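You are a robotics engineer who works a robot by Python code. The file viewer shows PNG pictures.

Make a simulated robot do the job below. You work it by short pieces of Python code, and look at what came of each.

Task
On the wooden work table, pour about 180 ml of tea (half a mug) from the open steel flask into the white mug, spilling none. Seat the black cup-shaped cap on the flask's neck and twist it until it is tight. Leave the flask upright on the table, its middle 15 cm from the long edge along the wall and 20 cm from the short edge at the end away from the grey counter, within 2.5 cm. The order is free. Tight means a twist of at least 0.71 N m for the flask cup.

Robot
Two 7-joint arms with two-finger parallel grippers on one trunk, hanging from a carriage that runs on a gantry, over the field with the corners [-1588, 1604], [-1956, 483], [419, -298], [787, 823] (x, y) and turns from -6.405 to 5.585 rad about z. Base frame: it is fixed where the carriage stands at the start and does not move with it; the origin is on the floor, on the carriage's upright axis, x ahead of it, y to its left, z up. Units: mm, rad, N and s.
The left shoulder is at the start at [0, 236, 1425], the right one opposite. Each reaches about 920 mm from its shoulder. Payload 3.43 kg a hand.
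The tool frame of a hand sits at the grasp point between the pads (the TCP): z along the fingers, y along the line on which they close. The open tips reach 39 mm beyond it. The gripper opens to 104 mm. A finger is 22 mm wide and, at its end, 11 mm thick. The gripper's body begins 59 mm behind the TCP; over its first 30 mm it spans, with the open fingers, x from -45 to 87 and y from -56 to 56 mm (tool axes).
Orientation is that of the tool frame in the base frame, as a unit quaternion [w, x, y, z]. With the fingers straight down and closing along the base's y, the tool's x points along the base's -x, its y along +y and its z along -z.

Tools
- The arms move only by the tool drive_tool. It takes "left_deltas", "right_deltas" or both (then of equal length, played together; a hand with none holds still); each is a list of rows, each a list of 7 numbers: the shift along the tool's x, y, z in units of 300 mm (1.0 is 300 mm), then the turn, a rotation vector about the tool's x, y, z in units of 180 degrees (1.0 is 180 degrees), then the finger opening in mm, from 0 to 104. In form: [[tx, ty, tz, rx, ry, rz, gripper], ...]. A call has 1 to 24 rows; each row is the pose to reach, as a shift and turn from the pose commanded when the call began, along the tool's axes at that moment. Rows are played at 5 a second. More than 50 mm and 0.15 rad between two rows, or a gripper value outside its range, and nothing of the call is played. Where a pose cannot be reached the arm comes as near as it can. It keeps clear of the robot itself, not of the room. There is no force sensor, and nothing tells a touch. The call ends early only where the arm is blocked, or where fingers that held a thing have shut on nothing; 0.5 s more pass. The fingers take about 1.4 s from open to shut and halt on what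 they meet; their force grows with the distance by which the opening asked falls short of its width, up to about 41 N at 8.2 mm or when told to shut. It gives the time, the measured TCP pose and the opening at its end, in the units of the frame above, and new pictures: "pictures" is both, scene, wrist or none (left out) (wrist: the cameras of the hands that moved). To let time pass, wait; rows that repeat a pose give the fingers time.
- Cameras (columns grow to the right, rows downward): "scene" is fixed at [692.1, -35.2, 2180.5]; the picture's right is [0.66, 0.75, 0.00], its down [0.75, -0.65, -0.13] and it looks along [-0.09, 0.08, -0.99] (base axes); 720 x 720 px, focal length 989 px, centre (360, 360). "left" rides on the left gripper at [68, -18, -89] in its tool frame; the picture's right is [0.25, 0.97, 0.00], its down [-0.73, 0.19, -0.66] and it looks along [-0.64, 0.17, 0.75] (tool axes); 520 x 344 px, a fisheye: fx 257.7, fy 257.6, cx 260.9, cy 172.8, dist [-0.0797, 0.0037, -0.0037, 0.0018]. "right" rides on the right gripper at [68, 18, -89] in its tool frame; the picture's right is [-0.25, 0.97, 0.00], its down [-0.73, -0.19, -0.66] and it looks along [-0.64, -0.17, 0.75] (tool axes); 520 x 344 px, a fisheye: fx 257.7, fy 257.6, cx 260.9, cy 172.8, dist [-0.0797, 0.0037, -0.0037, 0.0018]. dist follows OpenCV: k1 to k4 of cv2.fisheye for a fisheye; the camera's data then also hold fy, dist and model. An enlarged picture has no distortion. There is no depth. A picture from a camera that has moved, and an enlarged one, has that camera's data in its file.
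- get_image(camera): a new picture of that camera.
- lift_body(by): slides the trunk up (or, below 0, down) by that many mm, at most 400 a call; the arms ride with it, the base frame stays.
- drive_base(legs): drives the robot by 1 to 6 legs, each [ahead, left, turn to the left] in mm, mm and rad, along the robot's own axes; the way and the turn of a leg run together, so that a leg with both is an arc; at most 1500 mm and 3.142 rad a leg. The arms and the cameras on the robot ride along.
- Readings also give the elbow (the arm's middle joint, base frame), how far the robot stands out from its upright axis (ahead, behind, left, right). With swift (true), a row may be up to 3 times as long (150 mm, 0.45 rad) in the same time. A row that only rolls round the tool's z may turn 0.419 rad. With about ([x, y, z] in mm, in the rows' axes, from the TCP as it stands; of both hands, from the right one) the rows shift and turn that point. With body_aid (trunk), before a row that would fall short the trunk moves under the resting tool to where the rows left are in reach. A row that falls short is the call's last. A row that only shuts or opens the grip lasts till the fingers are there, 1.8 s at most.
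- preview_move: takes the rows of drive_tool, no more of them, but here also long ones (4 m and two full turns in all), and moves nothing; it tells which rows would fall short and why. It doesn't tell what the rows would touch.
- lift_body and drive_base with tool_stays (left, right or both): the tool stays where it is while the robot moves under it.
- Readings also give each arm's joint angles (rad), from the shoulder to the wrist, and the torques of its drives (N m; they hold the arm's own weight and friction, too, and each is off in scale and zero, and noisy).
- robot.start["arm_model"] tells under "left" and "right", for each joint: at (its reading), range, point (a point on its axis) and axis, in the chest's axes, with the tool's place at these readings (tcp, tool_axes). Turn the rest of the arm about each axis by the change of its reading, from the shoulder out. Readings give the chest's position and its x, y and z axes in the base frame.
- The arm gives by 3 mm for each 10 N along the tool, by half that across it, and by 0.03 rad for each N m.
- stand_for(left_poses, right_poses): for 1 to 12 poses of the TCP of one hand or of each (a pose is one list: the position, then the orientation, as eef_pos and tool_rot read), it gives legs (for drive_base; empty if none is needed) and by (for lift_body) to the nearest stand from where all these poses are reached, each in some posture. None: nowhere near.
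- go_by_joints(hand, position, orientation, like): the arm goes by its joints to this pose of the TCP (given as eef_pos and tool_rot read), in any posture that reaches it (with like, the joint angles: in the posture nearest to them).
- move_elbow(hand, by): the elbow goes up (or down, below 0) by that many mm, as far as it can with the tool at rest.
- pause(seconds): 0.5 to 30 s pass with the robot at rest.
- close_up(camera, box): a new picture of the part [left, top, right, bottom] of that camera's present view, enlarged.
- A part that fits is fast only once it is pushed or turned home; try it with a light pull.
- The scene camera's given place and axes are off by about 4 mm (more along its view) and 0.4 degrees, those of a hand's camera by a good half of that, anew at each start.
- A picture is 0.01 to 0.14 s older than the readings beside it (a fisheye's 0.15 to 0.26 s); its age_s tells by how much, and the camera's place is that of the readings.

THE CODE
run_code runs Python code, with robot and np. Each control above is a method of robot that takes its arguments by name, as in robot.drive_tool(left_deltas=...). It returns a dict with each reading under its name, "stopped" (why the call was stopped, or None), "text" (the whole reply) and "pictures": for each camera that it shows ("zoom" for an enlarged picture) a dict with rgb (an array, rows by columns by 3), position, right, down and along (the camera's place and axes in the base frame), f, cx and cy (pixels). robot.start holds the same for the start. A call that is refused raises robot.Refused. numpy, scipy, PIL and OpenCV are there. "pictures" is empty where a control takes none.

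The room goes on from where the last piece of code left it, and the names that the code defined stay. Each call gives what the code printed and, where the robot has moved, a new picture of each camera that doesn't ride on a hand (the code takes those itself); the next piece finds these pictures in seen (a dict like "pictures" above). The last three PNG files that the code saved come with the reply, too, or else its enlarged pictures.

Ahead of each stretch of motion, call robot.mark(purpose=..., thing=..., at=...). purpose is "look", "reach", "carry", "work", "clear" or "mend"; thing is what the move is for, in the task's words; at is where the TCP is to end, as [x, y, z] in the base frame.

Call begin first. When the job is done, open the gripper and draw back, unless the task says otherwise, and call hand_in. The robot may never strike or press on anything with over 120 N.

Request:
begin()

```text
The code runs in /workdir/runs/start0.
time: 0.0
left_eef_pos: [273.6, 185.2, 1143.2]
left_tool_rot: [0.001, 0.001, 1.0, -0.001]
left_finger_gap: 104.0
left_joint angles: [-0.183, -1.161, 1.405, 1.817, 1.295, -2.861, 1.478]
left_joint torques: [-0.02, 2.91, 12.76, 9.26, 0.09, -0.28, -0.13]
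left_elbow: [-71.8, 247.1, 1212.6]
right_eef_pos: [557.6, -163.3, 1244.3]
right_tool_rot: [0.0, 0.0, 1.0, 0.0]
right_finger_gap: 103.9
right_joint angles: [-0.127, 0.323, 1.276, 0.461, 1.848, 2.861, 1.974]
right_joint torques: [-1.6, 20.03, 14.72, 9.27, 0.49, 0.59, 0.14]
right_elbow: [209.1, -208.5, 1312.4]
trunk travel left (down, up): [-439.0, 201.0]
robot x, y, heading: [1.4, 2.1, 0.001]
stands out: [618.0, 223.0, 327.0, 315.0]
chest position: [1.4, 0.5, 1425.4]
chest axes: [[1.0, 0.0, 0.0], [0.0, 1.0, 0.0], [0.0, 0.0, 1.0]]
at 0 s; pictures: scene
```

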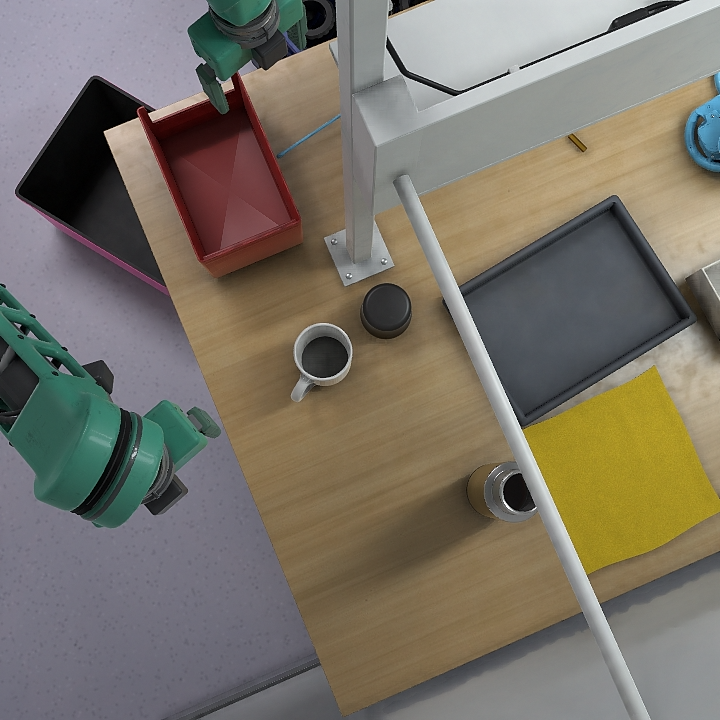

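```python
import numpy as np, json
from PIL import Image
s=robot.start
for k,v in s.items():
    if k not in('pictures',): print(k, v)
for c in ['scene','left','right']:
    r=robot.get_image(camera=c)
    p=r['pictures'][c]
    print(c,{k:v for k,v in p.items() if k!='rgb'})
    Image.fromarray(p['rgb']).save(f'{c}0.png')
```

```text
stopped None
text time: 0.0
left_eef_pos: [273.6, 185.2, 1143.2]
left_tool_rot: [0.001, 0.001, 1.0, -0.001]
left_finger_gap: 104.0
left_joint angles: [-0.183, -1.161, 1.405, 1.817, 1.295, -2.861, 1.478]
left_joint torques: [-0.02, 2.91, 12.76, 9.26, 0.09, -0.28, -0.13]
left_elbow: [-71.8, 247.1, 1212.6]
right_eef_pos: [557.6, -163.3, 1244.3]
right_tool_rot: [0.0, 0.0, 1.0, 0.0]
right_finger_gap: 103.9
right_joint angles: [-0.127, 0.323, 1.276, 0.461, 1.848, 2.861, 1.974]
right_joint torques: [-1.6, 20.03, 14.72, 9.27, 0.49, 0.59, 0.14]
right_elbow: [209.1, -208.5, 1312.4]
trunk travel left (down, up): [-439.0, 201.0]
robot x, y, heading: [1.4, 2.1, 0.001]
stands out: [618.0, 223.0, 327.0, 315.0]
chest position: [1.4, 0.5, 1425.4]
chest axes: [[1.0, 0.0, 0.0], [0.0, 1.0, 0.0], [0.0, 0.0, 1.0]]
time 0.0
left_eef_pos [273.6, 185.2, 1143.2]
left_tool_rot [0.001, 0.001, 1.0, -0.001]
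left_finger_gap 104.0
left_joint angles [-0.183, -1.161, 1.405, 1.817, 1.295, -2.861, 1.478]
left_joint torques [-0.02, 2.91, 12.76, 9.26, 0.09, -0.28, -0.13]
left_elbow [-71.8, 247.1, 1212.6]
right_eef_pos [557.6, -163.3, 1244.3]
right_tool_rot [0.0, 0.0, 1.0, 0.0]
right_finger_gap 103.9
right_joint angles [-0.127, 0.323, 1.276, 0.461, 1.848, 2.861, 1.974]
right_joint torques [-1.6, 20.03, 14.72, 9.27, 0.49, 0.59, 0.14]
right_elbow [209.1, -208.5, 1312.4]
trunk travel left (down, up) [-439.0, 201.0]
robot x, y, heading [1.4, 2.1, 0.001]
stands out [618.0, 223.0, 327.0, 315.0]
chest position [1.4, 0.5, 1425.4]
chest axes [[1.0, 0.0, 0.0], [0.0, 1.0, 0.0], [0.0, 0.0, 1.0]]
arm_model {'left': {'at': [-0.18309, -1.15995, 1.40482, 1.81602, 1.29573, -2.86007, 1.47882], 'range': [[-1.8675, 1.8675], [-1.15192, 2.16421], [-0.45379, 1.65806], [0.03491, 2.56563], [-2.86234, 2.86234], [-2.86234, 2.86234], [-3.00197, 3.00197]], 'point': [[0.0, 235.9, 102.8], [0.0, 235.9, 0.0], [-145.8, 262.9, -64.6], [-71.4, 249.1, -212.3], [50.5, 226.6, -188.7], [272.7, 185.4, -68.2], [272.7, 185.4, -138.2]], 'axis': [[0.0, 0.0, 1.0], [-0.182, -0.9833, 0.0], [-0.182, -0.9833, 0.0], [-0.182, -0.9833, 0.0], [-0.8675, 0.1606, -0.4708], [-0.8625, -0.0795, 0.4998], [-0.0005, 0.001, 1.0]], 'slides': [False, False, False, False, False, False, False], 'tcp': [272.8, 185.2, -282.6], 'tool_axes': [[-1.0, -0.0006, -0.0005], [-0.0006, 1.0, -0.001], [0.0005, -0.001, -1.0]]}, 'right': {'at': [-0.12706, 0.32358, 1.27584, 0.46112, 1.84761, 2.8599, 1.97432], 'range': [[-1.8675, 1.8675], [-1.15192, 2.16421], [-0.45379, 1.65806], [0.03491, 2.56563], [-2.86234, 2.86234], [-2.86234, 2.86234], [-3.00197, 3.00197]], 'point': [[0.0, -235.9, 102.8], [0.0, -235.9, 0.0], [51.0, -229.4, -153.3], [210.3, -209.0, -111.2], [333.3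, -193.3, -87.6], [557.4, -164.7, 32.9], [557.4, -164.6, -37.1]], 'axis': [[0.0, 0.0, -1.0], [0.1268, -0.9919, 0.0], [0.1268, -0.9919, 0.0], [0.1268, -0.9919, 0.0], [0.8753, 0.1119, 0.4704], [0.7965, 0.3403, -0.4998], [0.0003, 0.0006, -1.0]], 'slides': [False, False, False, False, False, False, False], 'tcp': [557.5, -164.6, -181.6], 'tool_axes': [[-1.0, 0.0, -0.0003], [0.0, 1.0, 0.0006], [0.0003, 0.0006, -1.0]]}}
scene {'position': array([ 692.1,  -35.2, 2180.5]), 'right': array([0.6583, 0.7527, 0.    ]), 'down': array([ 0.7468, -0.6531, -0.1253]), 'along': array([-0.0943,  0.0825, -0.9921]), 'f': 989.1, 'cx': 360.0, 'cy': 360.0, 'age_s': 0.118}
left {'position': array([ 203.9,  167.3, 1230.4]), 'right': array([-2.544e-01,  9.671e-01, -9.000e-04]), 'down': array([0.729 , 0.1922, 0.6569]), 'along': array([ 0.6355,  0.1665, -0.7539]), 'f': 257.7, 'cx': 260.9, 'cy': 172.8, 'fy': 257.6, 'dist': array([-0.0797,  0.0037, -0.0037,  0.0018]), 'model': 'fisheye', 'age_s': 0.235}
right {'position': array([ 490. , -146.5, 1334. ]), 'right': array([0.2526, 0.9676, 0.0012]), 'down': array([ 0.7293, -0.1912,  0.657 ]), 'along': array([ 0.636 , -0.1651, -0.7539]), 'f': 257.7, 'cx': 260.9, 'cy': 172.8, 'fy': 257.6, 'dist': array([-0.0797,  0.0037, -0.0037,  0.0018]), 'model': 'fisheye', 'age_s': 0.157}
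at 0 s; pictures: scene0.png, left0.png, right0.png
```

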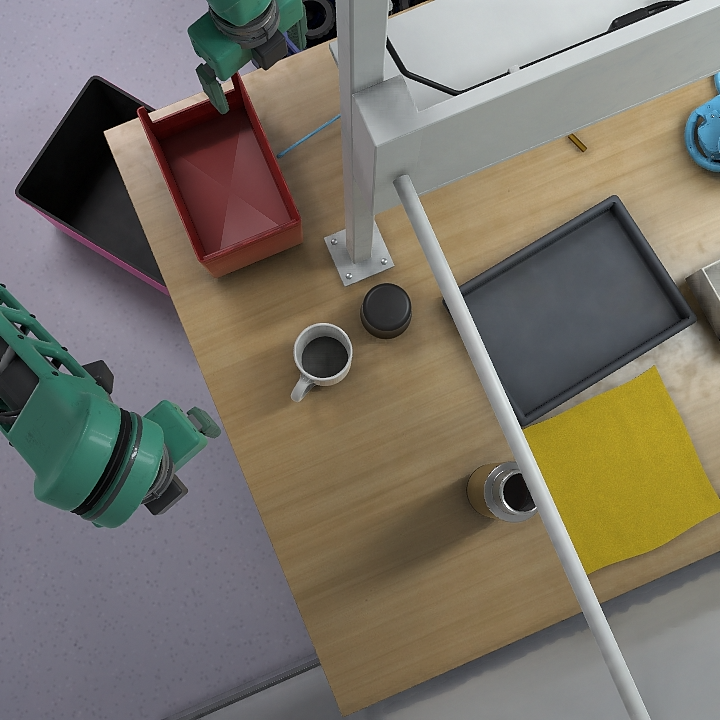

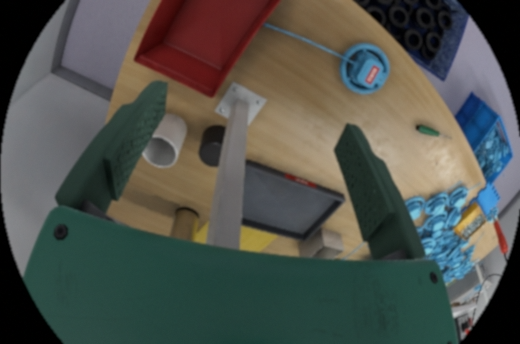

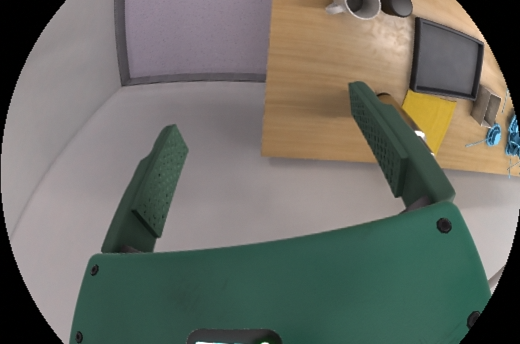

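```python
def zoom(cam,box,name):
    r=robot.close_up(camera=cam,box=box)
    p=r['pictures']['zoom']
    Image.fromarray(p['rgb']).save(name+'.png')
    print(name,p['rgb'].shape,{k:v for k,v in p.items() if k!='rgb'})
    return p
z1=zoom('scene',[280,270,420,410],'z1')
z2=zoom('scene',[445,430,565,550],'z2')
z3=zoom('left',[120,90,280,250],'z3')
```

```text
z1 (720, 720, 3) {'position': array([ 692.1,  -35.2, 2180.5]), 'right': array([0.6583, 0.7527, 0.    ]), 'down': array([ 0.7468, -0.6531, -0.1253]), 'along': array([-0.0943,  0.0825, -0.9921]), 'f': 5086.8, 'cx': 411.4, 'cy': 462.9, 'age_s': 0.118}
z2 (720, 720, 3) {'position': array([ 692.1,  -35.2, 2180.5]), 'right': array([0.6583, 0.7527, 0.    ]), 'down': array([ 0.7468, -0.6531, -0.1253]), 'along': array([-0.0943,  0.0825, -0.9921]), 'f': 5934.6, 'cx': -510.0, 'cy': -420.0, 'age_s': 0.118}
z3 (520, 520, 3) {'position': array([ 203.9,  167.3, 1230.4]), 'right': array([-2.544e-01,  9.671e-01, -9.000e-04]), 'down': array([0.729 , 0.1922, 0.6569]), 'along': array([ 0.6355,  0.1665, -0.7539]), 'f': 691.8, 'cx': 462.8, 'cy': 269.9, 'age_s': 0.235}
at 0 s; pictures: z1.png, z2.png, z3.png
```

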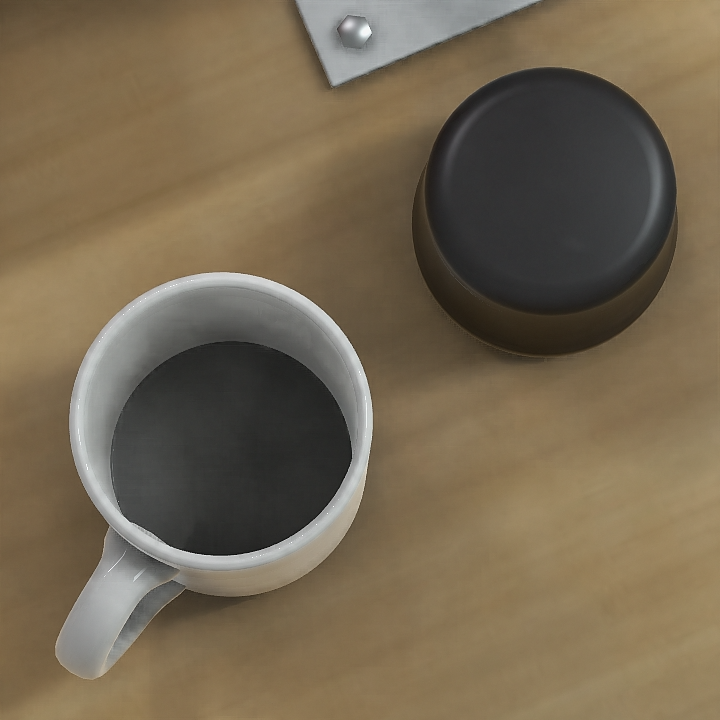

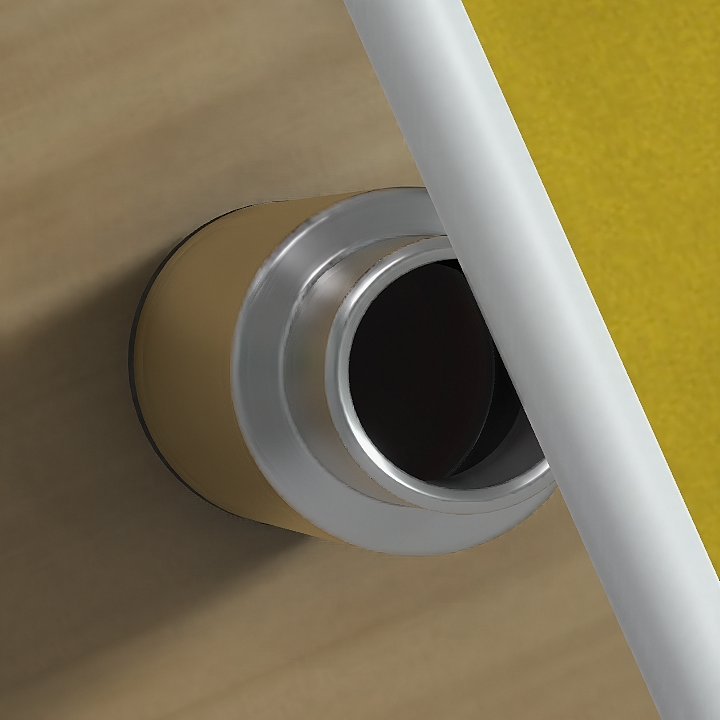

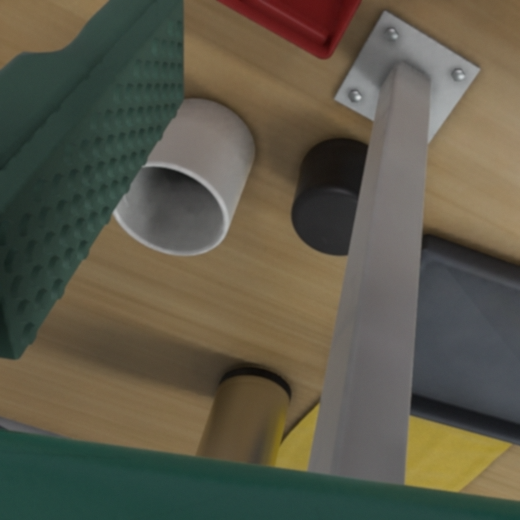

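```python
z4=zoom('right',[310,0,430,80],'z4')
z5=zoom('right',[340,70,460,190],'z5')
z6=zoom('right',[220,110,320,200],'z6')
```

```text
z4 (520, 520, 3) {'position': array([ 490. , -146.5, 1334. ]), 'right': array([0.2526, 0.9676, 0.0012]), 'down': array([ 0.7293, -0.1912,  0.657 ]), 'along': array([ 0.636 , -0.1651, -0.7539]), 'f': 554.9, 'cx': -113.9, 'cy': 691.3, 'age_s': 0.157}
z5 (520, 520, 3) {'position': array([ 490. , -146.5, 1334. ]), 'right': array([0.2526, 0.9676, 0.0012]), 'down': array([ 0.7293, -0.1912,  0.657 ]), 'along': array([ 0.636 , -0.1651, -0.7539]), 'f': 591.6, 'cx': -189.5, 'cy': 415.8, 'age_s': 0.157}
z6 (520, 520, 3) {'position': array([ 490. , -146.5, 1334. ]), 'right': array([0.2526, 0.9676, 0.0012]), 'down': array([ 0.7293, -0.1912,  0.657 ]), 'along': array([ 0.636 , -0.1651, -0.7539]), 'f': 1282.5, 'cx': 211.2, 'cy': 354.4, 'age_s': 0.157}
at 0 s; pictures: z4.png, z5.png, z6.png
```

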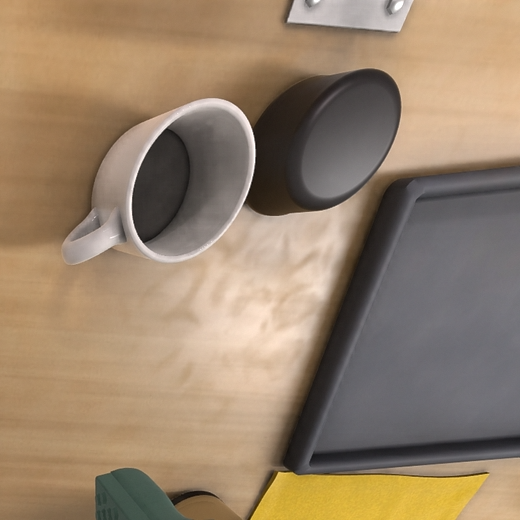

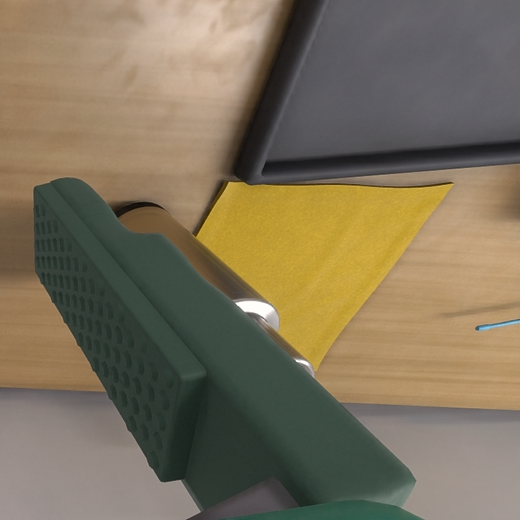

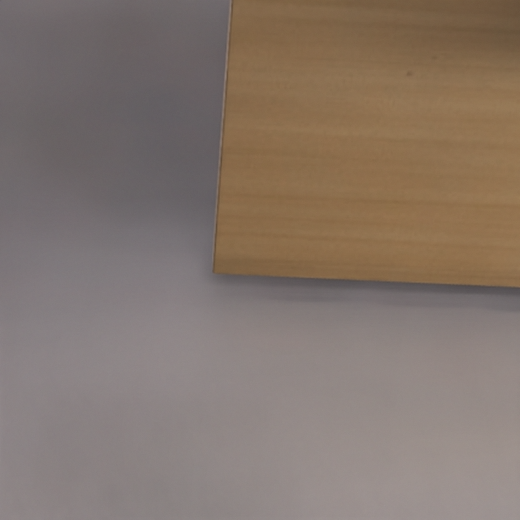

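```python
import cv2
from scipy.spatial.transform import Rotation as Rot
from scipy.optimize import least_squares
np.set_printoptions(precision=3,suppress=True,linewidth=150)
P0={c:robot.get_image(camera=c)['pictures'][c] for c in ['scene','left','right']}
def ray(p,u,v):
    if p.get('model')=='fisheye':
        K=np.array([[p['f'],0,p['cx']],[0,p['fy'],p['cy']],[0,0,1]])
        xd=(u-p['cx'])/p['f']; yd=(v-p['cy'])/p['fy']; td=np.hypot(xd,yd); t=td; k=p['dist']
        for _ in range(30):
            g=t*(1+k[0]*t**2+k[1]*t**4+k[2]*t**6+k[3]*t**8)-td
            t-=g/(1+3*k[0]*t**2+5*k[1]*t**4+7*k[2]*t**6+9*k[3]*t**8)
        s=np.sin(t)/max(td,1e-9)
        d=xd*s*p['right']+yd*s*p['down']+np.cos(t)*p['along']
    else:
        d=(u-p['cx'])/p['f']*p['right']+(v-p['cy'])/p['f']*p['down']+p['along']
    return np.array(p['position'],float),d/np.linalg.norm(d)
def proj(p,X):
    X=np.atleast_2d(np.asarray(X,float))-p['position']
    x=X@p['right'];y=X@p['down'];z=X@p['along']
    if p.get('model')=='fisheye':
        r=np.hypot(x,y);t=np.arctan2(r,z);k=p['dist']
        td=t*(1+k[0]*t**2+k[1]*t**4+k[2]*t**6+k[3]*t**8)
        return np.stack([p['cx']+p['f']*td*x/r,p['cy']+p['fy']*td*y/r],1)
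    return np.stack([p['cx']+p['f']*x/z,p['cy']+p['f']*y/z],1)
def tri(*obs):
    A=np.zeros((3,3));b=np.zeros(3);R=[]
    for p,u,v in obs:
        o,d=ray(p,u,v);M=np.eye(3)-np.outer(d,d);A+=M;b+=M@o;R.append((o,M))
    X=np.linalg.solve(A,b)
    return X,[round(float(np.linalg.norm(M@(X-o))),1) for o,M in R]
def onz(p,u,v,z):
    o,d=ray(p,u,v);return o+d*(z-o[2])/d[2]
S=P0['scene']
print('corner',tri((S,342,715),(z6,214,273)))
print('plate',tri((z1,333,87),(z4,287,22),(z3,335,97)))
print('plate2',tri((S,394,265),(z4,400,31)))
print('plate3',tri((S,325,237),(z3,385,11)))
print('cloth',tri((S,654,366),(z5,453,183)))
print('bolt',tri((z1,354,31),(z3,355,96)))
z7=zoom('scene',[280,600,400,720],'z7')
z8=zoom('scene',[300,40,480,300],'z8')
z9=zoom('scene',[540,500,720,720],'z9')
```

```text
corner (array([ 913.136, -258.002,  763.943]), [3.4, 3.4])
plate (array([463.398, 137.291, 757.803]), [2.3, 4.0, 2.0])
plate2 (array([487.834, 211.08 , 763.671]), [3.2, 3.2])
plate3 (array([386.616, 162.112, 764.658]), [1.5, 1.5])
cloth (array([843.08 , 397.009, 761.792]), [0.5, 0.5])
bolt (array([453.677, 151.215, 764.023]), [0.4, 0.4])
z7 (720, 720, 3) {'position': array([ 692.1,  -35.2, 2180.5]), 'right': array([0.658, 0.753, 0.   ]), 'down': array([ 0.747, -0.653, -0.125]), 'along': array([-0.094,  0.083, -0.992]), 'f': 5934.6, 'cx': 480.0, 'cy': -1440.0, 'age_s': 0.118}
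z8 (720, 720, 3) {'position': array([ 692.1,  -35.2, 2180.5]), 'right': array([0.658, 0.753, 0.   ]), 'down': array([ 0.747, -0.653, -0.125]), 'along': array([-0.094,  0.083, -0.992]), 'f': 2739.0, 'cx': 276.9, 'cy': 886.2, 'age_s': 0.118}
z9 (720, 720, 3) {'position': array([ 692.1,  -35.2, 2180.5]), 'right': array([0.658, 0.753, 0.   ]), 'down': array([ 0.747, -0.653, -0.125]), 'along': array([-0.094,  0.083, -0.992]), 'f': 3237.0, 'cx': -458.2, 'cy': -458.2, 'age_s': 0.118}
at 0 s; pictures: z7.png, z8.png, z9.png
```

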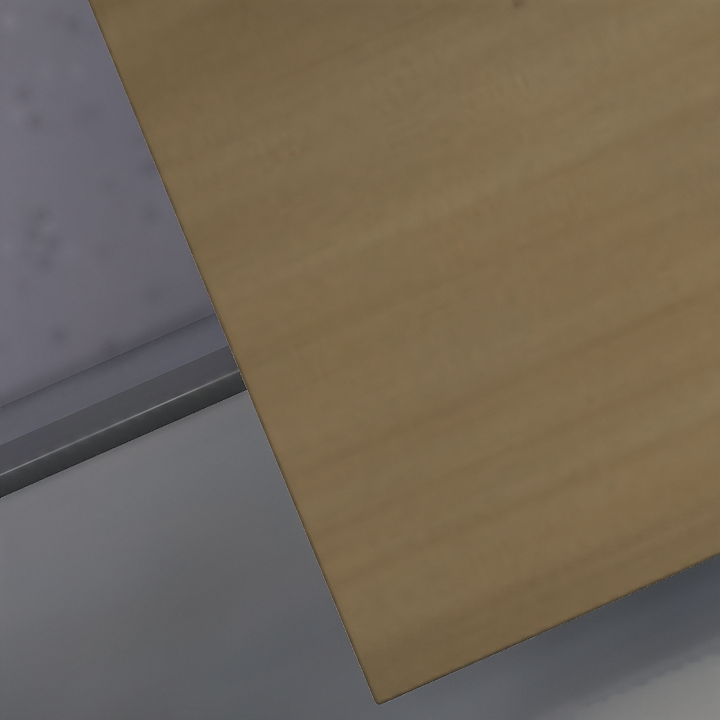

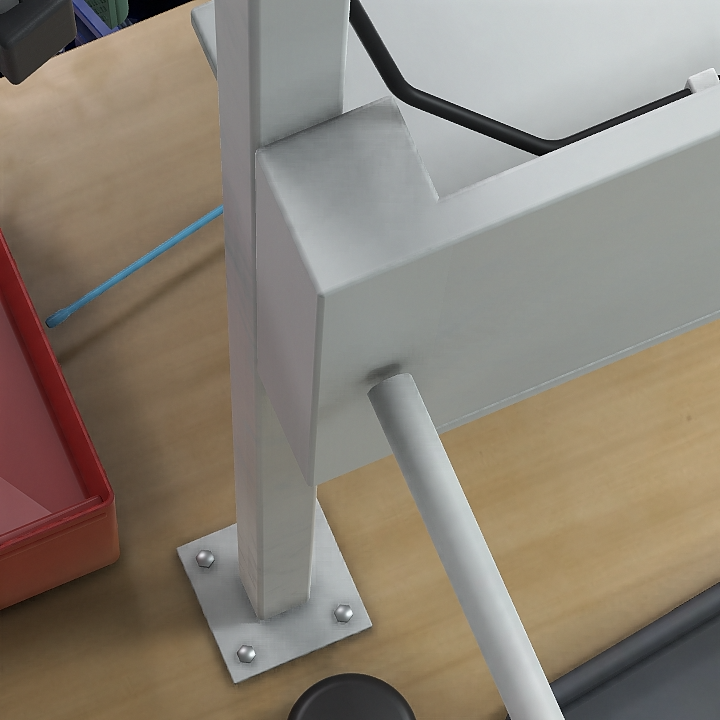

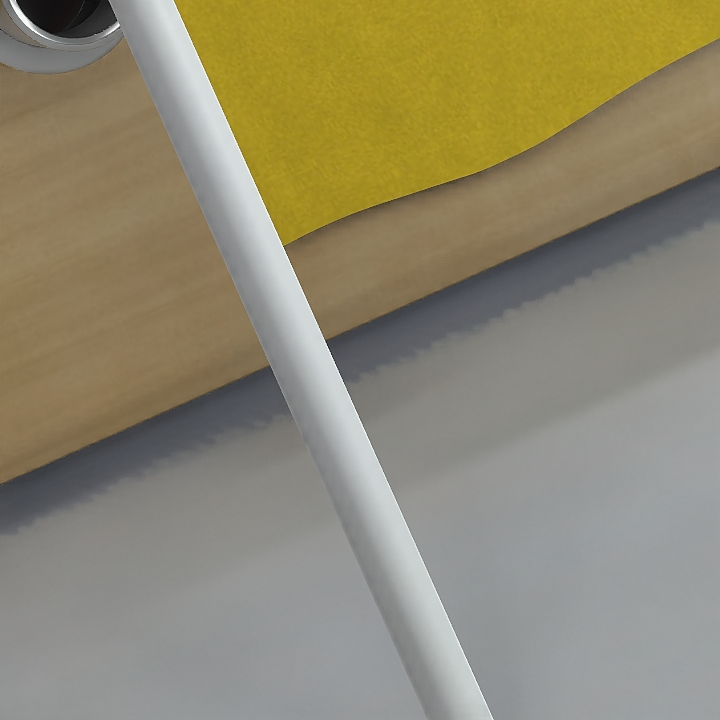

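```python
ZT=760
C1=onz(z7,379,704,ZT); C2=onz(S,104,132,ZT); E1=onz(z9,720,167,ZT); E2=onz(z8,192,2,ZT)
print(C1,C2,E1,E2)
eL=(E1-C1);eL/=np.linalg.norm(eL); eS=(C2-C1);print(np.linalg.norm(eS));eS/=np.linalg.norm(eS)
print(eL,eS,eL@eS,np.degrees(np.arctan2(eL[1],eL[0])),np.degrees(np.arctan2(eS[1],eS[0])))
print('target',C1+200*eL+150*eS, proj(S,C1+200*eL+150*eS))
for n,uv in dict(tray1=(443,300),tray2=(523,427),tray3=(696,320),tray4=(614,195),cloth1=(527,428),cloth2=(590,573),post=(359,256),red1=(215,279),red2=(303,243)).items():
    X=onz(S,*uv,ZT);print(n,X,'T',(X-C1)@eL,(X-C1)@eS)
def circfit(p,pts,z):
    X=np.array([onz(p,u,v,z) for u,v in pts])[:,:2]
    r=least_squares(lambda q:np.linalg.norm(X-q[:2],axis=1)-q[2],[*X.mean(0),40]);return r.x,np.abs(r.fun).max()
mug_s=[(70,420),(220,272),(372,420),(222,570),(110,315),(330,318),(335,517),(105,515)]
mug_r=[(213,98),(256,160),(170,263),(121,208),(150,138),(225,230),(245,118),(130,243)]
mug_l=[(113,207),(185,255),(230,215),(160,163),(135,237),(210,180)]
for z in [840,850,855,860,865,870]:
    print(z,circfit(z1,mug_s,z),circfit(z4,mug_r,z),circfit(z3,mug_l,z))
print('flask base',circfit(z2,[(128,362),(145,290),(200,228),(250,205),(145,430),(190,490),(230,513)],ZT))
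print('flask base l',circfit(z3,[(219,383),(235,369),(255,367),(275,374),(291,392)],ZT))
print('cap base',circfit(z1,[(413,225),(430,285),(480,338),(545,356),(620,330),(665,280),(678,225)],ZT))
```

```text
[ 917.073 -262.86   760.   ] [ 47.889  21.184 760.   ] [1096.803  286.731  760.   ] [161.029 367.823 760.   ]
914.4190608537263
[0.311 0.95  0.   ] [-0.951  0.311  0.   ] -0.0002089042259979152 71.8909526032506 161.90292193380978
target [836.658 -26.173 760.   ] [[432.219 558.366]]
tray1 [570.379 232.135 760.   ] T 362.714329515752 483.3028049900651
tray2 [784.055 195.215 760.   ] T 394.0395886222273 268.728330908155
tray3 [834.757 489.527 760.   ] T 689.533197959632 311.95614939276663
tray4 [619.219 527.534 760.   ] T 658.6619166317003 528.6381054863758
cloth1 [788.894 198.569 760.   ] T 398.73198664874167 265.17059941161887
cloth2 [998.199 127.727 760.   ] T 396.4558566682065 44.21416015471621
post [440.354 183.057 760.   ] T 275.65240840625177 591.6506581095288
red1 [327.566   1.895 760.   ] T 68.40669524525362 642.5846779604103
red2 [371.488 133.959 760.   ] T 207.58075587828162 641.8582693553915
840 (array([522.489,  45.69 ,  40.111]), np.float64(0.6784418507707315)) (array([530.523,  48.678,  40.572]), np.float64(1.4336653568149273)) (array([532.012,  43.85 ,  40.183]), np.float64(1.2923170124336423))
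850 (array([523.754,  45.086,  39.812]), np.float64(0.6733807403248946)) (array([529.703,  44.727,  39.751]), np.float64(1.404643792122414)) (array([523.608,  47.012,  39.154]), np.float64(1.259214627768607))
855 (array([524.387,  44.784,  39.663]), np.float64(0.6708501853188267)) (array([529.293,  42.752,  39.34 ]), np.float64(1.3901330103045524)) (array([519.406,  48.593,  38.64 ]), np.float64(1.2426634365621325))
860 (array([525.02 ,  44.483,  39.513]), np.float64(0.6683196300364926)) (array([528.883,  40.776,  38.93 ]), np.float64(1.3756222234798159)) (array([515.203,  50.174,  38.125]), np.float64(1.226112246647844))
865 (array([525.652,  44.181,  39.363]), np.float64(0.6657890751225608)) (array([528.473,  38.801,  38.519]), np.float64(1.3611114501982016)) (array([511.001,  51.755,  37.61 ]), np.float64(1.2095610559237002))
870 (array([526.285,  43.879,  39.214]), np.float64(0.663258519989995)) (array([528.062,  36.825,  38.108]), np.float64(1.3466006552826144)) (array([506.799,  53.336,  37.096]), np.float64(1.1930098645508949))
flask base (array([823.008, 102.518,  38.222]), np.float64(0.20784152793163457))
flask base l (array([821.258, 100.889,  37.659]), np.float64(0.7105108479055886))
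cap base (array([530.71 , 156.38 ,  37.399]), np.float64(0.48368691254283647))
at 0 s; pictures: none, as the robot has not moved
```

```python
def axfit(p,pts,c,z0=950):
    def f(q):
        X=np.array([onz(p,u,v,q[0]) for u,v in pts])[:,:2]
        return np.linalg.norm(X-c,axis=1)-q[1]
    r=least_squares(f,[z0,30]);return r.x,np.abs(r.fun).max()
FC=np.array([823.0,102.5])
print('shoulder',axfit(z2,[(231,368),(250,285),(310,217),(400,187),(260,468),(330,533),(415,555),(500,535)],FC))
print('neckbase',axfit(z2,[(279,372),(295,305),(345,255),(300,445),(350,492)],FC))
print('necktop outer',axfit(z2,[(326,375),(345,303),(400,250),(445,236),(350,452),(400,497),(465,514),(530,498)],FC))
print('necktop inner',axfit(z2,[(349,375),(365,315),(410,272),(450,260),(370,440),(415,479),(465,490),(520,474)],FC))
print('liquid',circfit(z2,[(452,262),(478,300),(493,345),(493,390),(480,435),(450,474)],900),axfit(z2,[(452,262),(478,300),(493,345),(493,390),(480,435),(450,474)],FC))
print('neck inner bottom',axfit(z2,[(523,405),(505,440),(470,470),(430,482)],FC))
CC=np.array([530.7,156.4])
print('cap top',axfit(z1,[(425,190),(460,105),(550,67),(640,105),(676,190),(640,277),(550,313),(460,275)],CC,820))
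for z in [800,810,820,830]:
    print(z,circfit(z1,[(425,190),(460,105),(550,67),(640,105),(676,190),(640,277),(550,313),(460,275)],z),circfit(z4,[(401,100),(370,68),(315,105),(286,175),(315,210),(370,175)],z))
za=zoom('left',[400,200,520,344],'za')
zb=zoom('right',[440,60,520,240],'zb')
zc=zoom('scene',[0,0,360,360],'zc')
```

```text
shoulder (array([951.566,  37.643]), np.float64(0.5597599419533381))
neckbase (array([953.772,  28.083]), np.float64(1.007750599660028))
necktop outer (array([1016.605,   27.125]), np.float64(0.908899993866406))
necktop inner (array([1015.042,   22.447]), np.float64(0.9680408471310606))
liquid (array([818.439,  97.756,  31.702]), np.float64(0.16942662314767531)) (array([854.009,  32.846]), np.float64(0.15872689116569916))
neck inner bottom (array([952.056,  23.28 ]), np.float64(0.06504057294547749))
cap top (array([813.849,  34.105]), np.float64(0.14275918391090414))
800 (array([529.048, 158.328,  34.45 ]), np.float64(0.14097991552755929)) (array([536.799, 165.178,  34.079]), np.float64(1.2601380933363444))
810 (array([530.229, 156.926,  34.201]), np.float64(0.13995869195328225)) (array([535.922, 159.341,  33.441]), np.float64(1.2365400035528822))
820 (array([531.41 , 155.524,  33.951]), np.float64(0.13893746840687982)) (array([535.046, 153.505,  32.802]), np.float64(1.2129419104606285))
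830 (array([532.591, 154.122,  33.702]), np.float64(0.13791624485417486)) (array([534.17 , 147.668,  32.164]), np.float64(1.18934381806789))
za (520, 520, 3) {'position': array([ 203.9,  167.3, 1230.4]), 'right': array([-0.254,  0.967, -0.001]), 'down': array([0.729, 0.192, 0.657]), 'along': array([ 0.635,  0.167, -0.754]), 'f': 257.1, 'cx': -31.4, 'cy': -31.4, 'age_s': 0.235}
zb (520, 520, 3) {'position': array([ 490. , -146.5, 1334. ]), 'right': array([0.253, 0.968, 0.001]), 'down': array([ 0.729, -0.191,  0.657]), 'along': array([ 0.636, -0.165, -0.754]), 'f': 121.3, 'cx': 259.8, 'cy': 259.8, 'age_s': 0.157}
zc (720, 720, 3) {'position': array([ 692.1,  -35.2, 2180.5]), 'right': array([0.658, 0.753, 0.   ]), 'down': array([ 0.747, -0.653, -0.125]), 'along': array([-0.094,  0.083, -0.992]), 'f': 1978.2, 'cx': 720.0, 'cy': 720.0, 'age_s': 0.118}
at 0 s; pictures: za.png, zb.png, zc.png
```

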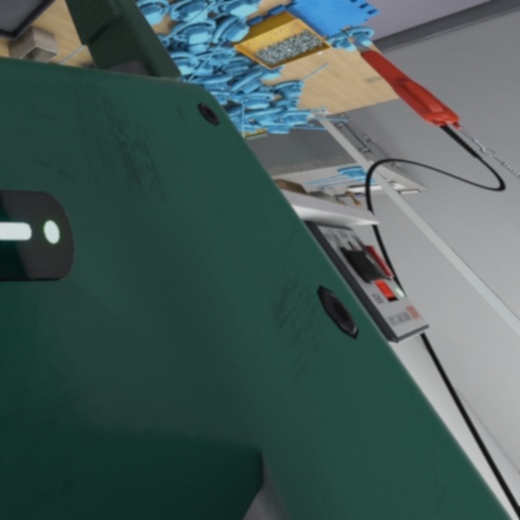

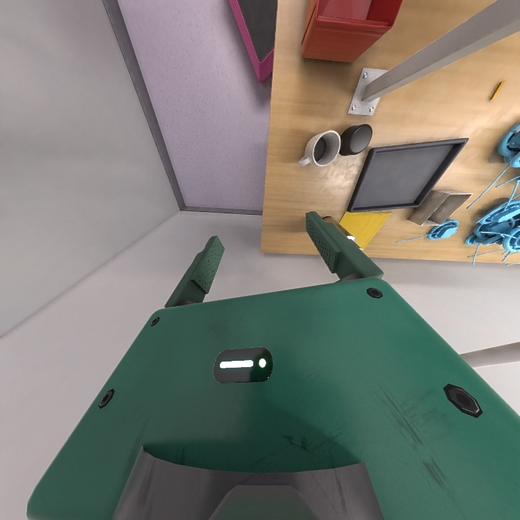

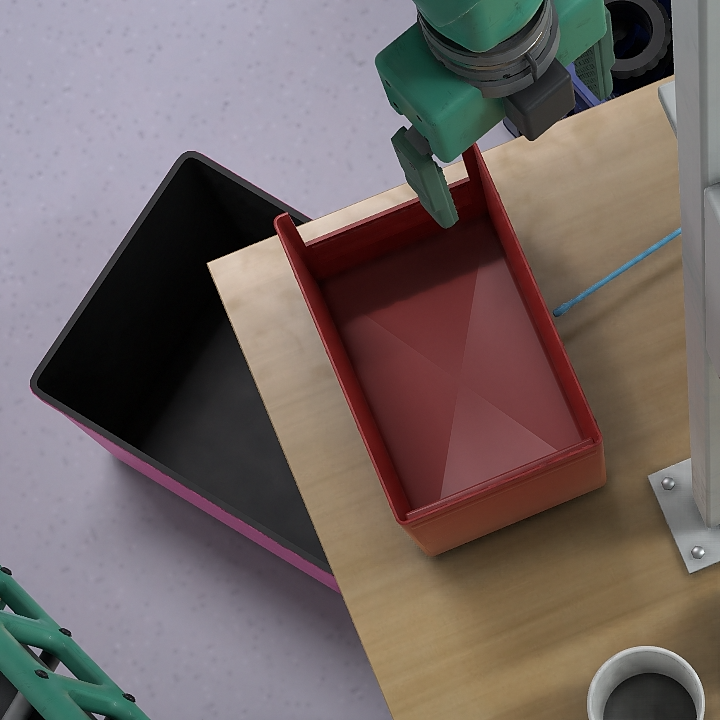

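```python
def T(X):
    X=np.asarray(X,float);return np.array([(X-C1)@eL,(X-C1)@eS,X[2]])
def W(a,b,z):
    X=C1+a*eL+b*eS;X[2]=z;return X
pc=onz(z8,259,619,764);print('post corners',T(pc),T(onz(z8,308,600,764)),T(onz(z8,240,575,764)))
def onvert(p,u,v,xy):
    o,d=ray(p,u,v);t=(xy[:2]-o[:2])@d[:2]/(d[:2]@d[:2]);X=o+t*d;return X,np.linalg.norm(X[:2]-xy[:2])
X,e=onvert(z8,257,152,pc);print('box top',T(X),e);zt=X[2]
X,e=onvert(z8,257,372,pc);print('box bot',T(X),e);zbm=X[2]
for uv in [(321,293),(395,98),(440,202),(720,92)]:print(T(onz(z8,*uv,zt)))
print(T(onz(z8,313,486,zbm)))
def onplane(p,u,v,n,X0):
    o,d=ray(p,u,v);return o+d*((X0-o)@n)/(d@n)
bf=onz(z8,321,293,zt)
rod0=onplane(z8,390,384,eS,bf);print('rod',T(rod0),T(onz(z9,460,720,rod0[2])),T(onz(z9,427,720,rod0[2])))
print('rod from right',T(onplane(zb,490,356,eL,rod0)))
print('room corner',T(onz(zb,184,206,0)),T(onz(zb,110,0,0)),T(onz(zb,262,210,0)))
print('shelf', [T(onz(z8,192,12,z)) for z in (1200,1300,1400)])
for uv in [(378,222),(300,200),(427,327),(395,342),(450,122),(365,52)]:
    o,d=ray(za,*uv);print(uv,T(o),np.array([d@eL,d@eS,d[2]]))
print('mug bottom',axfit(z1,[(110,450),(125,400),(170,357),(230,341),(290,355),(335,400),(351,450)],np.array([524,45.]),770))
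print('mug base',circfit(z1,[(185,588),(235,597),(290,585),(330,555),(358,510)],760))
print('red top',[T(onvert(zc,398,522,onz(zc,431,556,760))[0])])
print('mug handle', T(onz(z1,75,672,830)),onz(z1,75,672,830))
print('robot',T([0,0,0]))
```

```text
post corners [263.551 583.601 764.   ] [291.37  582.883 764.   ] [263.591 609.394 764.   ]
box top [ 266.768  582.3   1393.812] 3.469794467563109
box bot [ 265.363  582.879 1182.279] 1.950024865951178
[ 267.18   534.539 1393.812]
[ 311.527  581.628 1393.812]
[ 311.004  546.509 1393.812]
[ 402.131  545.082 1393.812]
[ 267.427  534.125 1182.279]
rod [ 295.026  534.539 1271.214] [ 294.214   -2.957 1271.214] [ 285.995    0.545 1271.214]
rod from right [ 295.026  258.945 1296.891]
room corner [-791.063  -16.75     0.   ] [-816.821  985.834   -0.   ] [30.515 -8.486  0.   ]
shelf [array([ 295.389,  715.771, 1200.   ]), array([ 280.2  ,  671.793, 1300.   ]), array([ 265.01 ,  627.814, 1400.   ])]
(378, 222) [ 187.18   811.513 1230.4  ] [ 0.988 -0.147 -0.051]
(300, 200) [ 187.18   811.513 1230.4  ] [ 0.97  -0.227 -0.088]
(427, 327) [ 187.18   811.513 1230.4  ] [ 0.98  -0.189  0.065]
(395, 342) [ 187.18   811.513 1230.4  ] [ 0.968 -0.237  0.082]
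(450, 122) [ 187.18   811.513 1230.4  ] [ 0.986  0.039 -0.165]
(365, 52) [ 187.18   811.513 1230.4  ] [ 0.956  0.042 -0.291]
mug bottom (array([769.624,  33.652]), np.float64(0.5188846135067067))
mug base (array([524.976,  44.709,  36.98 ]), np.float64(0.11252413090192448))
red top [array([ 64.697, 642.552, 883.696])]
mug handle [108.922 424.942 830.   ] [547.013 -27.243 830.   ]
robot [-35.211 953.358   0.   ]
at 0 s; pictures: none, as the robot has not moved
```

```python
AM=robot.start['arm_model']
def fk(h,q,full=False):
    m=AM[h];R=np.eye(3);t=np.zeros(3);pts=[];axs=[]
    for i in range(7):
        p=np.array(m['point'][i]);a=np.array(m['axis'][i]);a=a/np.linalg.norm(a)
        pts.append(R@p+t);axs.append(R@a)
        Ri=Rot.from_rotvec(a*(q[i]-m['at'][i])).as_matrix()
        t=R@(p-Ri@p)+t;R=R@Ri
    P=R@np.array(m['tcp'])+t;Rt=R@np.array(m['tool_axes']).T
    return (P,Rt,np.array(pts),np.array(axs)) if full else (P,Rt)
TH=np.arctan2(eL[1],eL[0])
RT=Rot.from_rotvec([0,0,TH]).as_matrix()   # table->base
def Rz(a):return Rot.from_rotvec([0,0,a]).as_matrix()
def q2R(q):return Rot.from_quat([q[1],q[2],q[3],q[0]]).as_matrix()
def R2q(R):
    x,y,z,w=Rot.from_matrix(R).as_quat();return [float(w),float(x),float(y),float(z)]
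def ik(h,P,R,q0,w=0.3):
    rg=np.array(AM[h]['range']);q0=np.clip(q0,rg[:,0]+1e-3,rg[:,1]-1e-3)
    def f(q):
        p,r=fk(h,q);return np.r_[p-P,300*Rot.from_matrix(r@R.T).as_rotvec(),w*(q-q0)]
    r=least_squares(f,q0,bounds=(rg[:,0],rg[:,1]));return r.x,np.linalg.norm(r.fun[:6])
def tochest(st,Pt,Rt):
    a,b,hd,z=st;R=Rz(-np.radians(hd));return R@(np.array(Pt,float)-[a,b,z]),R@Rt
def side(az,pitch=0,camup=False):
    az=np.radians(az);p=np.radians(pitch)
    z=np.array([np.cos(az)*np.cos(p),np.sin(az)*np.cos(p),-np.sin(p)]);y=np.array([-np.sin(az),np.cos(az),0])
    if camup:y=-y
    return np.stack([np.cross(y,z),y,z],1)
def downR(xaz):
    a=np.radians(xaz);x=np.array([np.cos(a),np.sin(a),0]);z=np.array([0,0,-1.]);return np.stack([x,np.cross(z,x),z],1)
rng=np.random.default_rng(0)
def allik(h,st,Pt,Rt,n=12):
    rg=np.array(AM[h]['range']);P,R=tochest(st,Pt,Rt);out=[]
    for _ in range(n):
        q,e=ik(h,P,R,rng.uniform(rg[:,0],rg[:,1]))
        if e<1:out.append(q)
    return np.array(sorted(out,key=lambda q:(np.sign(q[5]),q[1])))
st=(-170,590,-42,1275)
for cu in (False,True):
    print('camup',cu);print(allik('right',st,[318,203,880],side(-18,0,cu),16))
print(allik('left',st,[278,497,810],downR(230)))
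print(allik('left',st,[200,150,1010],downR(205)))
r=robot.preview_move(right_deltas=[[0.1,0,0.5,0,0.3,0,104]]);print(r)
```

```text
camup False
[[-0.415 -0.128  1.224  0.035 -0.138  0.509 -0.121]
 [-0.415 -0.118  0.776  0.663 -0.088  0.289 -0.058]
 [-0.415  0.027  0.355  1.027 -0.07   0.186 -0.023]
 [-0.415  0.054  0.29   1.075 -0.069  0.175 -0.019]]
camup True
[]
[[-0.014 -0.849  1.658  0.704  0.576 -1.83   2.196]
 [-0.014 -0.776  1.463  0.893  0.622 -1.924  2.242]
 [-0.014 -0.764  1.434  0.919  0.629 -1.938  2.249]
 [-0.014 -0.578  1.038  1.245  0.722 -2.108  2.341]
 [-0.014 -0.126  0.162  1.82   0.881 -2.359  2.501]
 [-0.013 -0.635  1.151  1.158  2.446  2.062 -2.218]]
[[-0.506  0.757  0.77   0.24   0.781 -2.206  2.456]
 [-0.506  0.759  0.788  0.21   0.771 -2.191  2.446]
 [-0.506  0.764  0.809  0.171  0.759 -2.17   2.434]
 [-0.506  0.781  0.506  0.578  0.893 -2.376  2.568]
 [-0.506  0.792  0.872  0.035  0.716 -2.098  2.391]
 [-0.506  0.911  0.12   0.906  0.996 -2.516  2.672]
 [-0.506  0.791  0.872  0.035  2.425  2.098 -2.183]
 [-0.506  0.791  0.872  0.035  2.425  2.098 -2.183]]
{'stopped': None, 'text': 'right hand would fall short: row 1 (row 1: joint 4, 6 at its end (1 is at the shoulder); short by 113.0 mm and 0.716 rad; no clear posture reaches the last pose from here; it does with the tool turned by [0.209, -0.367, -0.297] rad about the base axes; with body_aid the robot looks for a place from which the rows are in reach)', 'right hand would fall short': 'row 1 (row 1: joint 4, 6 at its end (1 is at the shoulder); short by 113.0 mm and 0.716 rad; no clear posture reaches the last pose from here; it does with the tool turned by [0.209, -0.367, -0.297] rad about the base axes; with body_aid the robot looks for a place from which the rows are in reach)', 'pictures':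 {}}
at 0 s; pictures: scene
```

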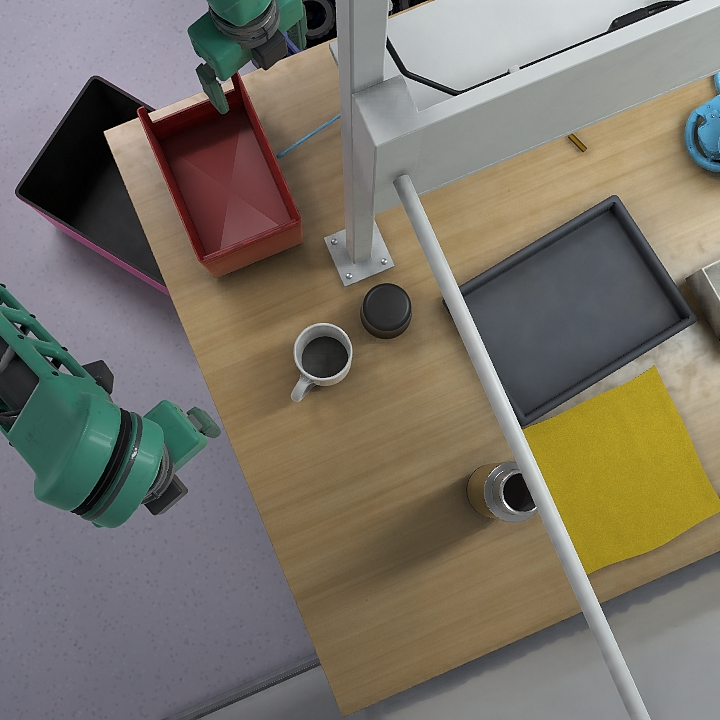

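```python
from PIL import ImageDraw
zd=zoom('scene',[0,280,260,540],'zd')
ch=np.array(robot.start['chest position'])
P,R,pts,axs=fk('right',robot.start['right_joint angles'],True)
im=Image.fromarray(zd['rgb']);dr=ImageDraw.Draw(im)
wc=pts[5]+ch;a5=axs[4];lat=np.cross([0,0,1],a5);lat/=np.linalg.norm(lat)
for s in [0,-50,-100,-150,-200]:
    for w in range(-60,61,10):
        u,v=proj(zd,wc+s*a5+w*lat)[0];dr.ellipse([u-2,v-2,u+2,v+2],fill='red' if w%50==0 else 'yellow')
for x,y,z in [(-45,56,-59),(87,56,-59),(-45,-56,-59),(87,-56,-59),(68,18,-89),(0,52,39),(0,-52,39)]:
    u,v=proj(zd,P+ch+R@np.array([x,y,z]))[0];dr.ellipse([u-3,v-3,u+3,v+3],fill='blue')
im.save('zd.png')
ze=zoom('scene',[180,0,320,140],'ze')
P,R,pts,axs=fk('left',robot.start['left_joint angles'],True)
im=Image.fromarray(ze['rgb']);dr=ImageDraw.Draw(im)
for x,y,z in [(-45,56,-59),(87,56,-59),(-45,-56,-59),(87,-56,-59),(0,52,39),(0,-52,39),(0,-52,0),(0,-52,-39),(-45,0,-120),(-65,0,-120),(0,0,-144)]:
    u,v=proj(ze,P+ch+R@np.array([x,y,z]))[0];dr.ellipse([u-3,v-3,u+3,v+3],fill='blue');dr.text((u+4,v),str((x,y,z)),fill='white')
im.save('ze.png')
```

```text
zd (720, 720, 3) {'position': array([ 692.1,  -35.2, 2180.5]), 'right': array([0.658, 0.753, 0.   ]), 'down': array([ 0.747, -0.653, -0.125]), 'along': array([-0.094,  0.083, -0.992]), 'f': 2739.0, 'cx': 996.9, 'cy': 221.5, 'age_s': 0.118}
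ze (720, 720, 3) {'position': array([ 692.1,  -35.2, 2180.5]), 'right': array([0.658, 0.753, 0.   ]), 'down': array([ 0.747, -0.653, -0.125]), 'along': array([-0.094,  0.083, -0.992]), 'f': 5086.8, 'cx': 925.7, 'cy': 1851.4, 'age_s': 0.118}
at 0 s; pictures: zd.png, ze.png
```

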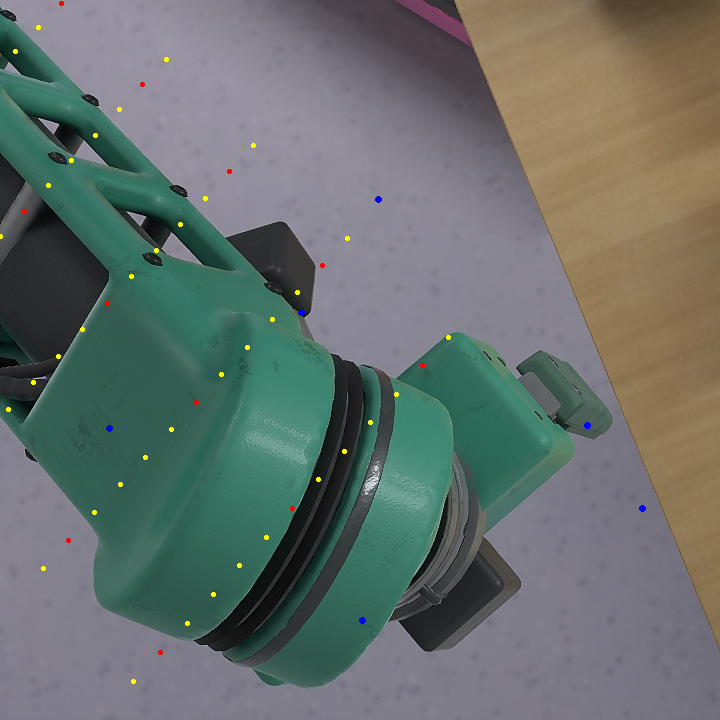

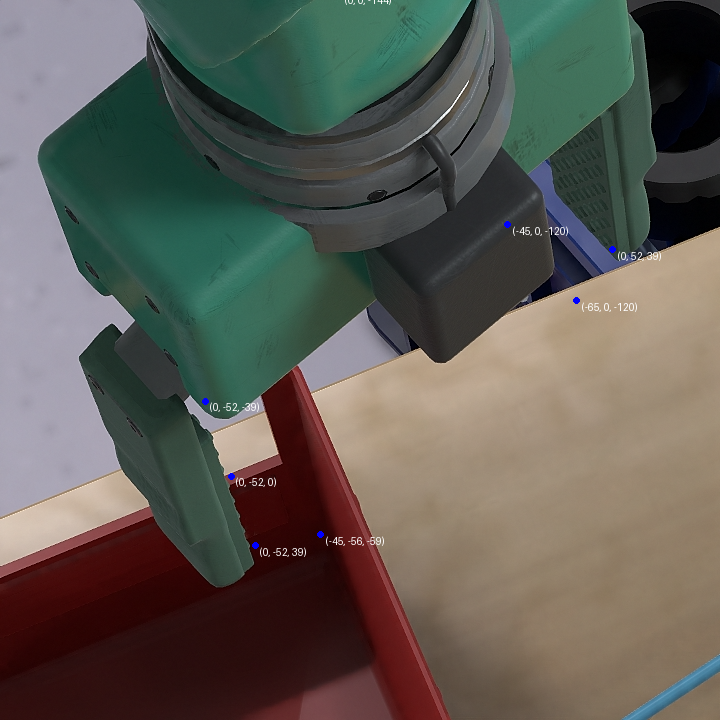

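```python
st=(-165,470,-20,1425)
def show(h,Pt,Rt,q0,name=''):
    q,e=ik(h,*tochest(st,Pt,Rt),q0)
    P,R,pts,axs=fk(h,q,True)
    el=Rz(np.radians(st[2]))@pts[3]+[st[0],st[1],st[3]]
    print(name,q,round(e,1),'elbow',el.round(0));return q
q=np.array([0,-0.3,0.6,0.6,0.8,0.8,2.0])
qi=show('right',[150,256,1000],side(-20,0,True),q,'inter')
q=show('right',[220,239,870],side(-20,0,True),qi,'pre')
q=show('right',[318,203,865],side(-20,0,True),q,'grasp')
q=show('right',[318,203,900],side(-20,0,True),q,'lift')
def pourR(az,th):return side(az,0,True)@Rz(-np.radians(th))
q=show('right',[200,290,910],pourR(-5,30),q,'tilt30')
q=show('right',[171,320,900],pourR(0,60),q,'tilt60')
q=show('right',[171,320,890],pourR(0,90),q,'tilt90')
q=show('right',[180,250,900],pourR(-10,40),q,'back')
q=show('right',[200,150,865],side(-25,0,True),q,'target')
ql=np.array(robot.start['left_joint angles'])
for xa in (170,200,230):
    q=show('left',[278,497,810],downR(xa),ql,f'cap{xa}')
for xa in (120,140,160,180,200):
    q=show('left',[200,150,1010],downR(xa),q,f'flask{xa}')
q0=np.array(robot.start['right_joint angles'])
for s in np.linspace(0,1,11):
    P,R,pts,axs=fk('right',q0+(qi-q0)*s,True);print(round(s,1),(P+ch).round(0),T(P+ch).round(0),R[:,2],R[:,0])
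```

```text
inter [-0.744 -1.007  0.841  1.361  0.939  0.953  1.845] 0.0 elbow [-362.  200. 1173.]
pre [-0.587 -0.413  0.504  0.861  0.597  0.964  2.226] 0.0 elbow [-258.  245. 1119.]
grasp [-0.426 -0.009  0.328  0.605  0.415  0.881  2.408] 0.0 elbow [-161.  255. 1122.]
lift [-0.426 -0.166  0.465  0.744  0.533  0.773  2.324] 0.0 elbow [-189.  253. 1122.]
tilt30 [-0.603 -0.637  0.586  1.096  0.43   0.718  1.909] 0.0 elbow [-311.  231. 1132.]
tilt60 [-0.69  -0.693  0.598  1.091  0.38   0.764  1.419] 0.0 elbow [-322.  221. 1136.]
tilt90 [-0.69  -0.673  0.606  1.034  0.352  0.794  0.913] 0.0 elbow [-316.  224. 1135.]
back [-0.528 -0.673  0.573  1.104  0.404  0.765  1.747] 0.0 elbow [-324.  234. 1134.]
target [-0.318 -0.44   0.443  0.938  0.406  0.854  2.422] 0.0 elbow [-277.  249. 1117.]
cap170 [-0.144 -0.274  0.634  1.024  0.499 -1.657  0.818] 0.0 elbow [ -42.  669. 1131.]
cap200 [-0.144 -0.282  0.654  1.008  0.497 -1.652  1.339] 0.0 elbow [ -41.  669. 1133.]
cap230 [-0.144 -0.29   0.674  0.992  0.495 -1.646  1.861] 0.0 elbow [ -41.  668. 1134.]
flask120 [-0.738  0.494  0.513  0.654  0.684 -2.042  0.725] 0.0 elbow [  24.  485. 1228.]
flask140 [-0.738  0.485  0.545  0.622  0.678 -2.03   1.067] 0.0 elbow [  24.  485. 1231.]
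flask160 [-0.739  0.477  0.578  0.589  0.671 -2.017  1.409] 0.0 elbow [  24.  485. 1234.]
flask180 [-0.739  0.47   0.61   0.555  0.663 -2.003  1.751] 0.0 elbow [  24.  485. 1238.]
flask200 [-0.739  0.464  0.643  0.519  0.656 -1.989  2.092] 0.0 elbow [  24.  485. 1242.]
0.0 [ 559. -164. 1244.] [ -17.  371. 1244.] [-0.001  0.002 -1.   ] [-1.     0.     0.001]
0.1 [ 550. -182. 1185.] [ -37.  374. 1185.] [ 0.004 -0.238 -0.971] [-0.99  -0.136  0.029]
0.2 [ 538. -199. 1139.] [ -57.  380. 1139.] [ 0.047 -0.459 -0.887] [-0.956 -0.279  0.094]
0.3 [ 527. -212. 1106.] [ -73.  387. 1106.] [ 0.13  -0.64  -0.757] [-0.89  -0.413  0.195]
0.4 [ 516. -218. 1084.] [ -82.  395. 1084.] [ 0.254 -0.762 -0.596] [-0.79  -0.519  0.327]
0.5 [ 504. -216. 1069.] [ -83.  407. 1069.] [ 0.407 -0.81  -0.422] [-0.66  -0.58   0.477]
0.6 [ 491. -203. 1059.] [ -76.  424. 1059.] [ 0.575 -0.778 -0.255] [-0.509 -0.584  0.633]
0.7 [ 473. -182. 1049.] [ -61.  447. 1049.] [ 0.738 -0.665 -0.116] [-0.349 -0.523  0.778]
0.8 [ 449. -153. 1038.] [ -42.  479. 1038.] [ 0.875 -0.484 -0.02 ] [-0.2   -0.398  0.896]
0.9 [ 415. -122. 1022.] [ -22.  521. 1022.] [ 0.967 -0.253  0.021] [-0.078 -0.218  0.973]
1.0 [ 371.  -93. 1000.] [  -8.  572. 1000.] [1. 0. 0.] [-0. -0.  1.]
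at 0 s; pictures: none, as the robot has not moved
```

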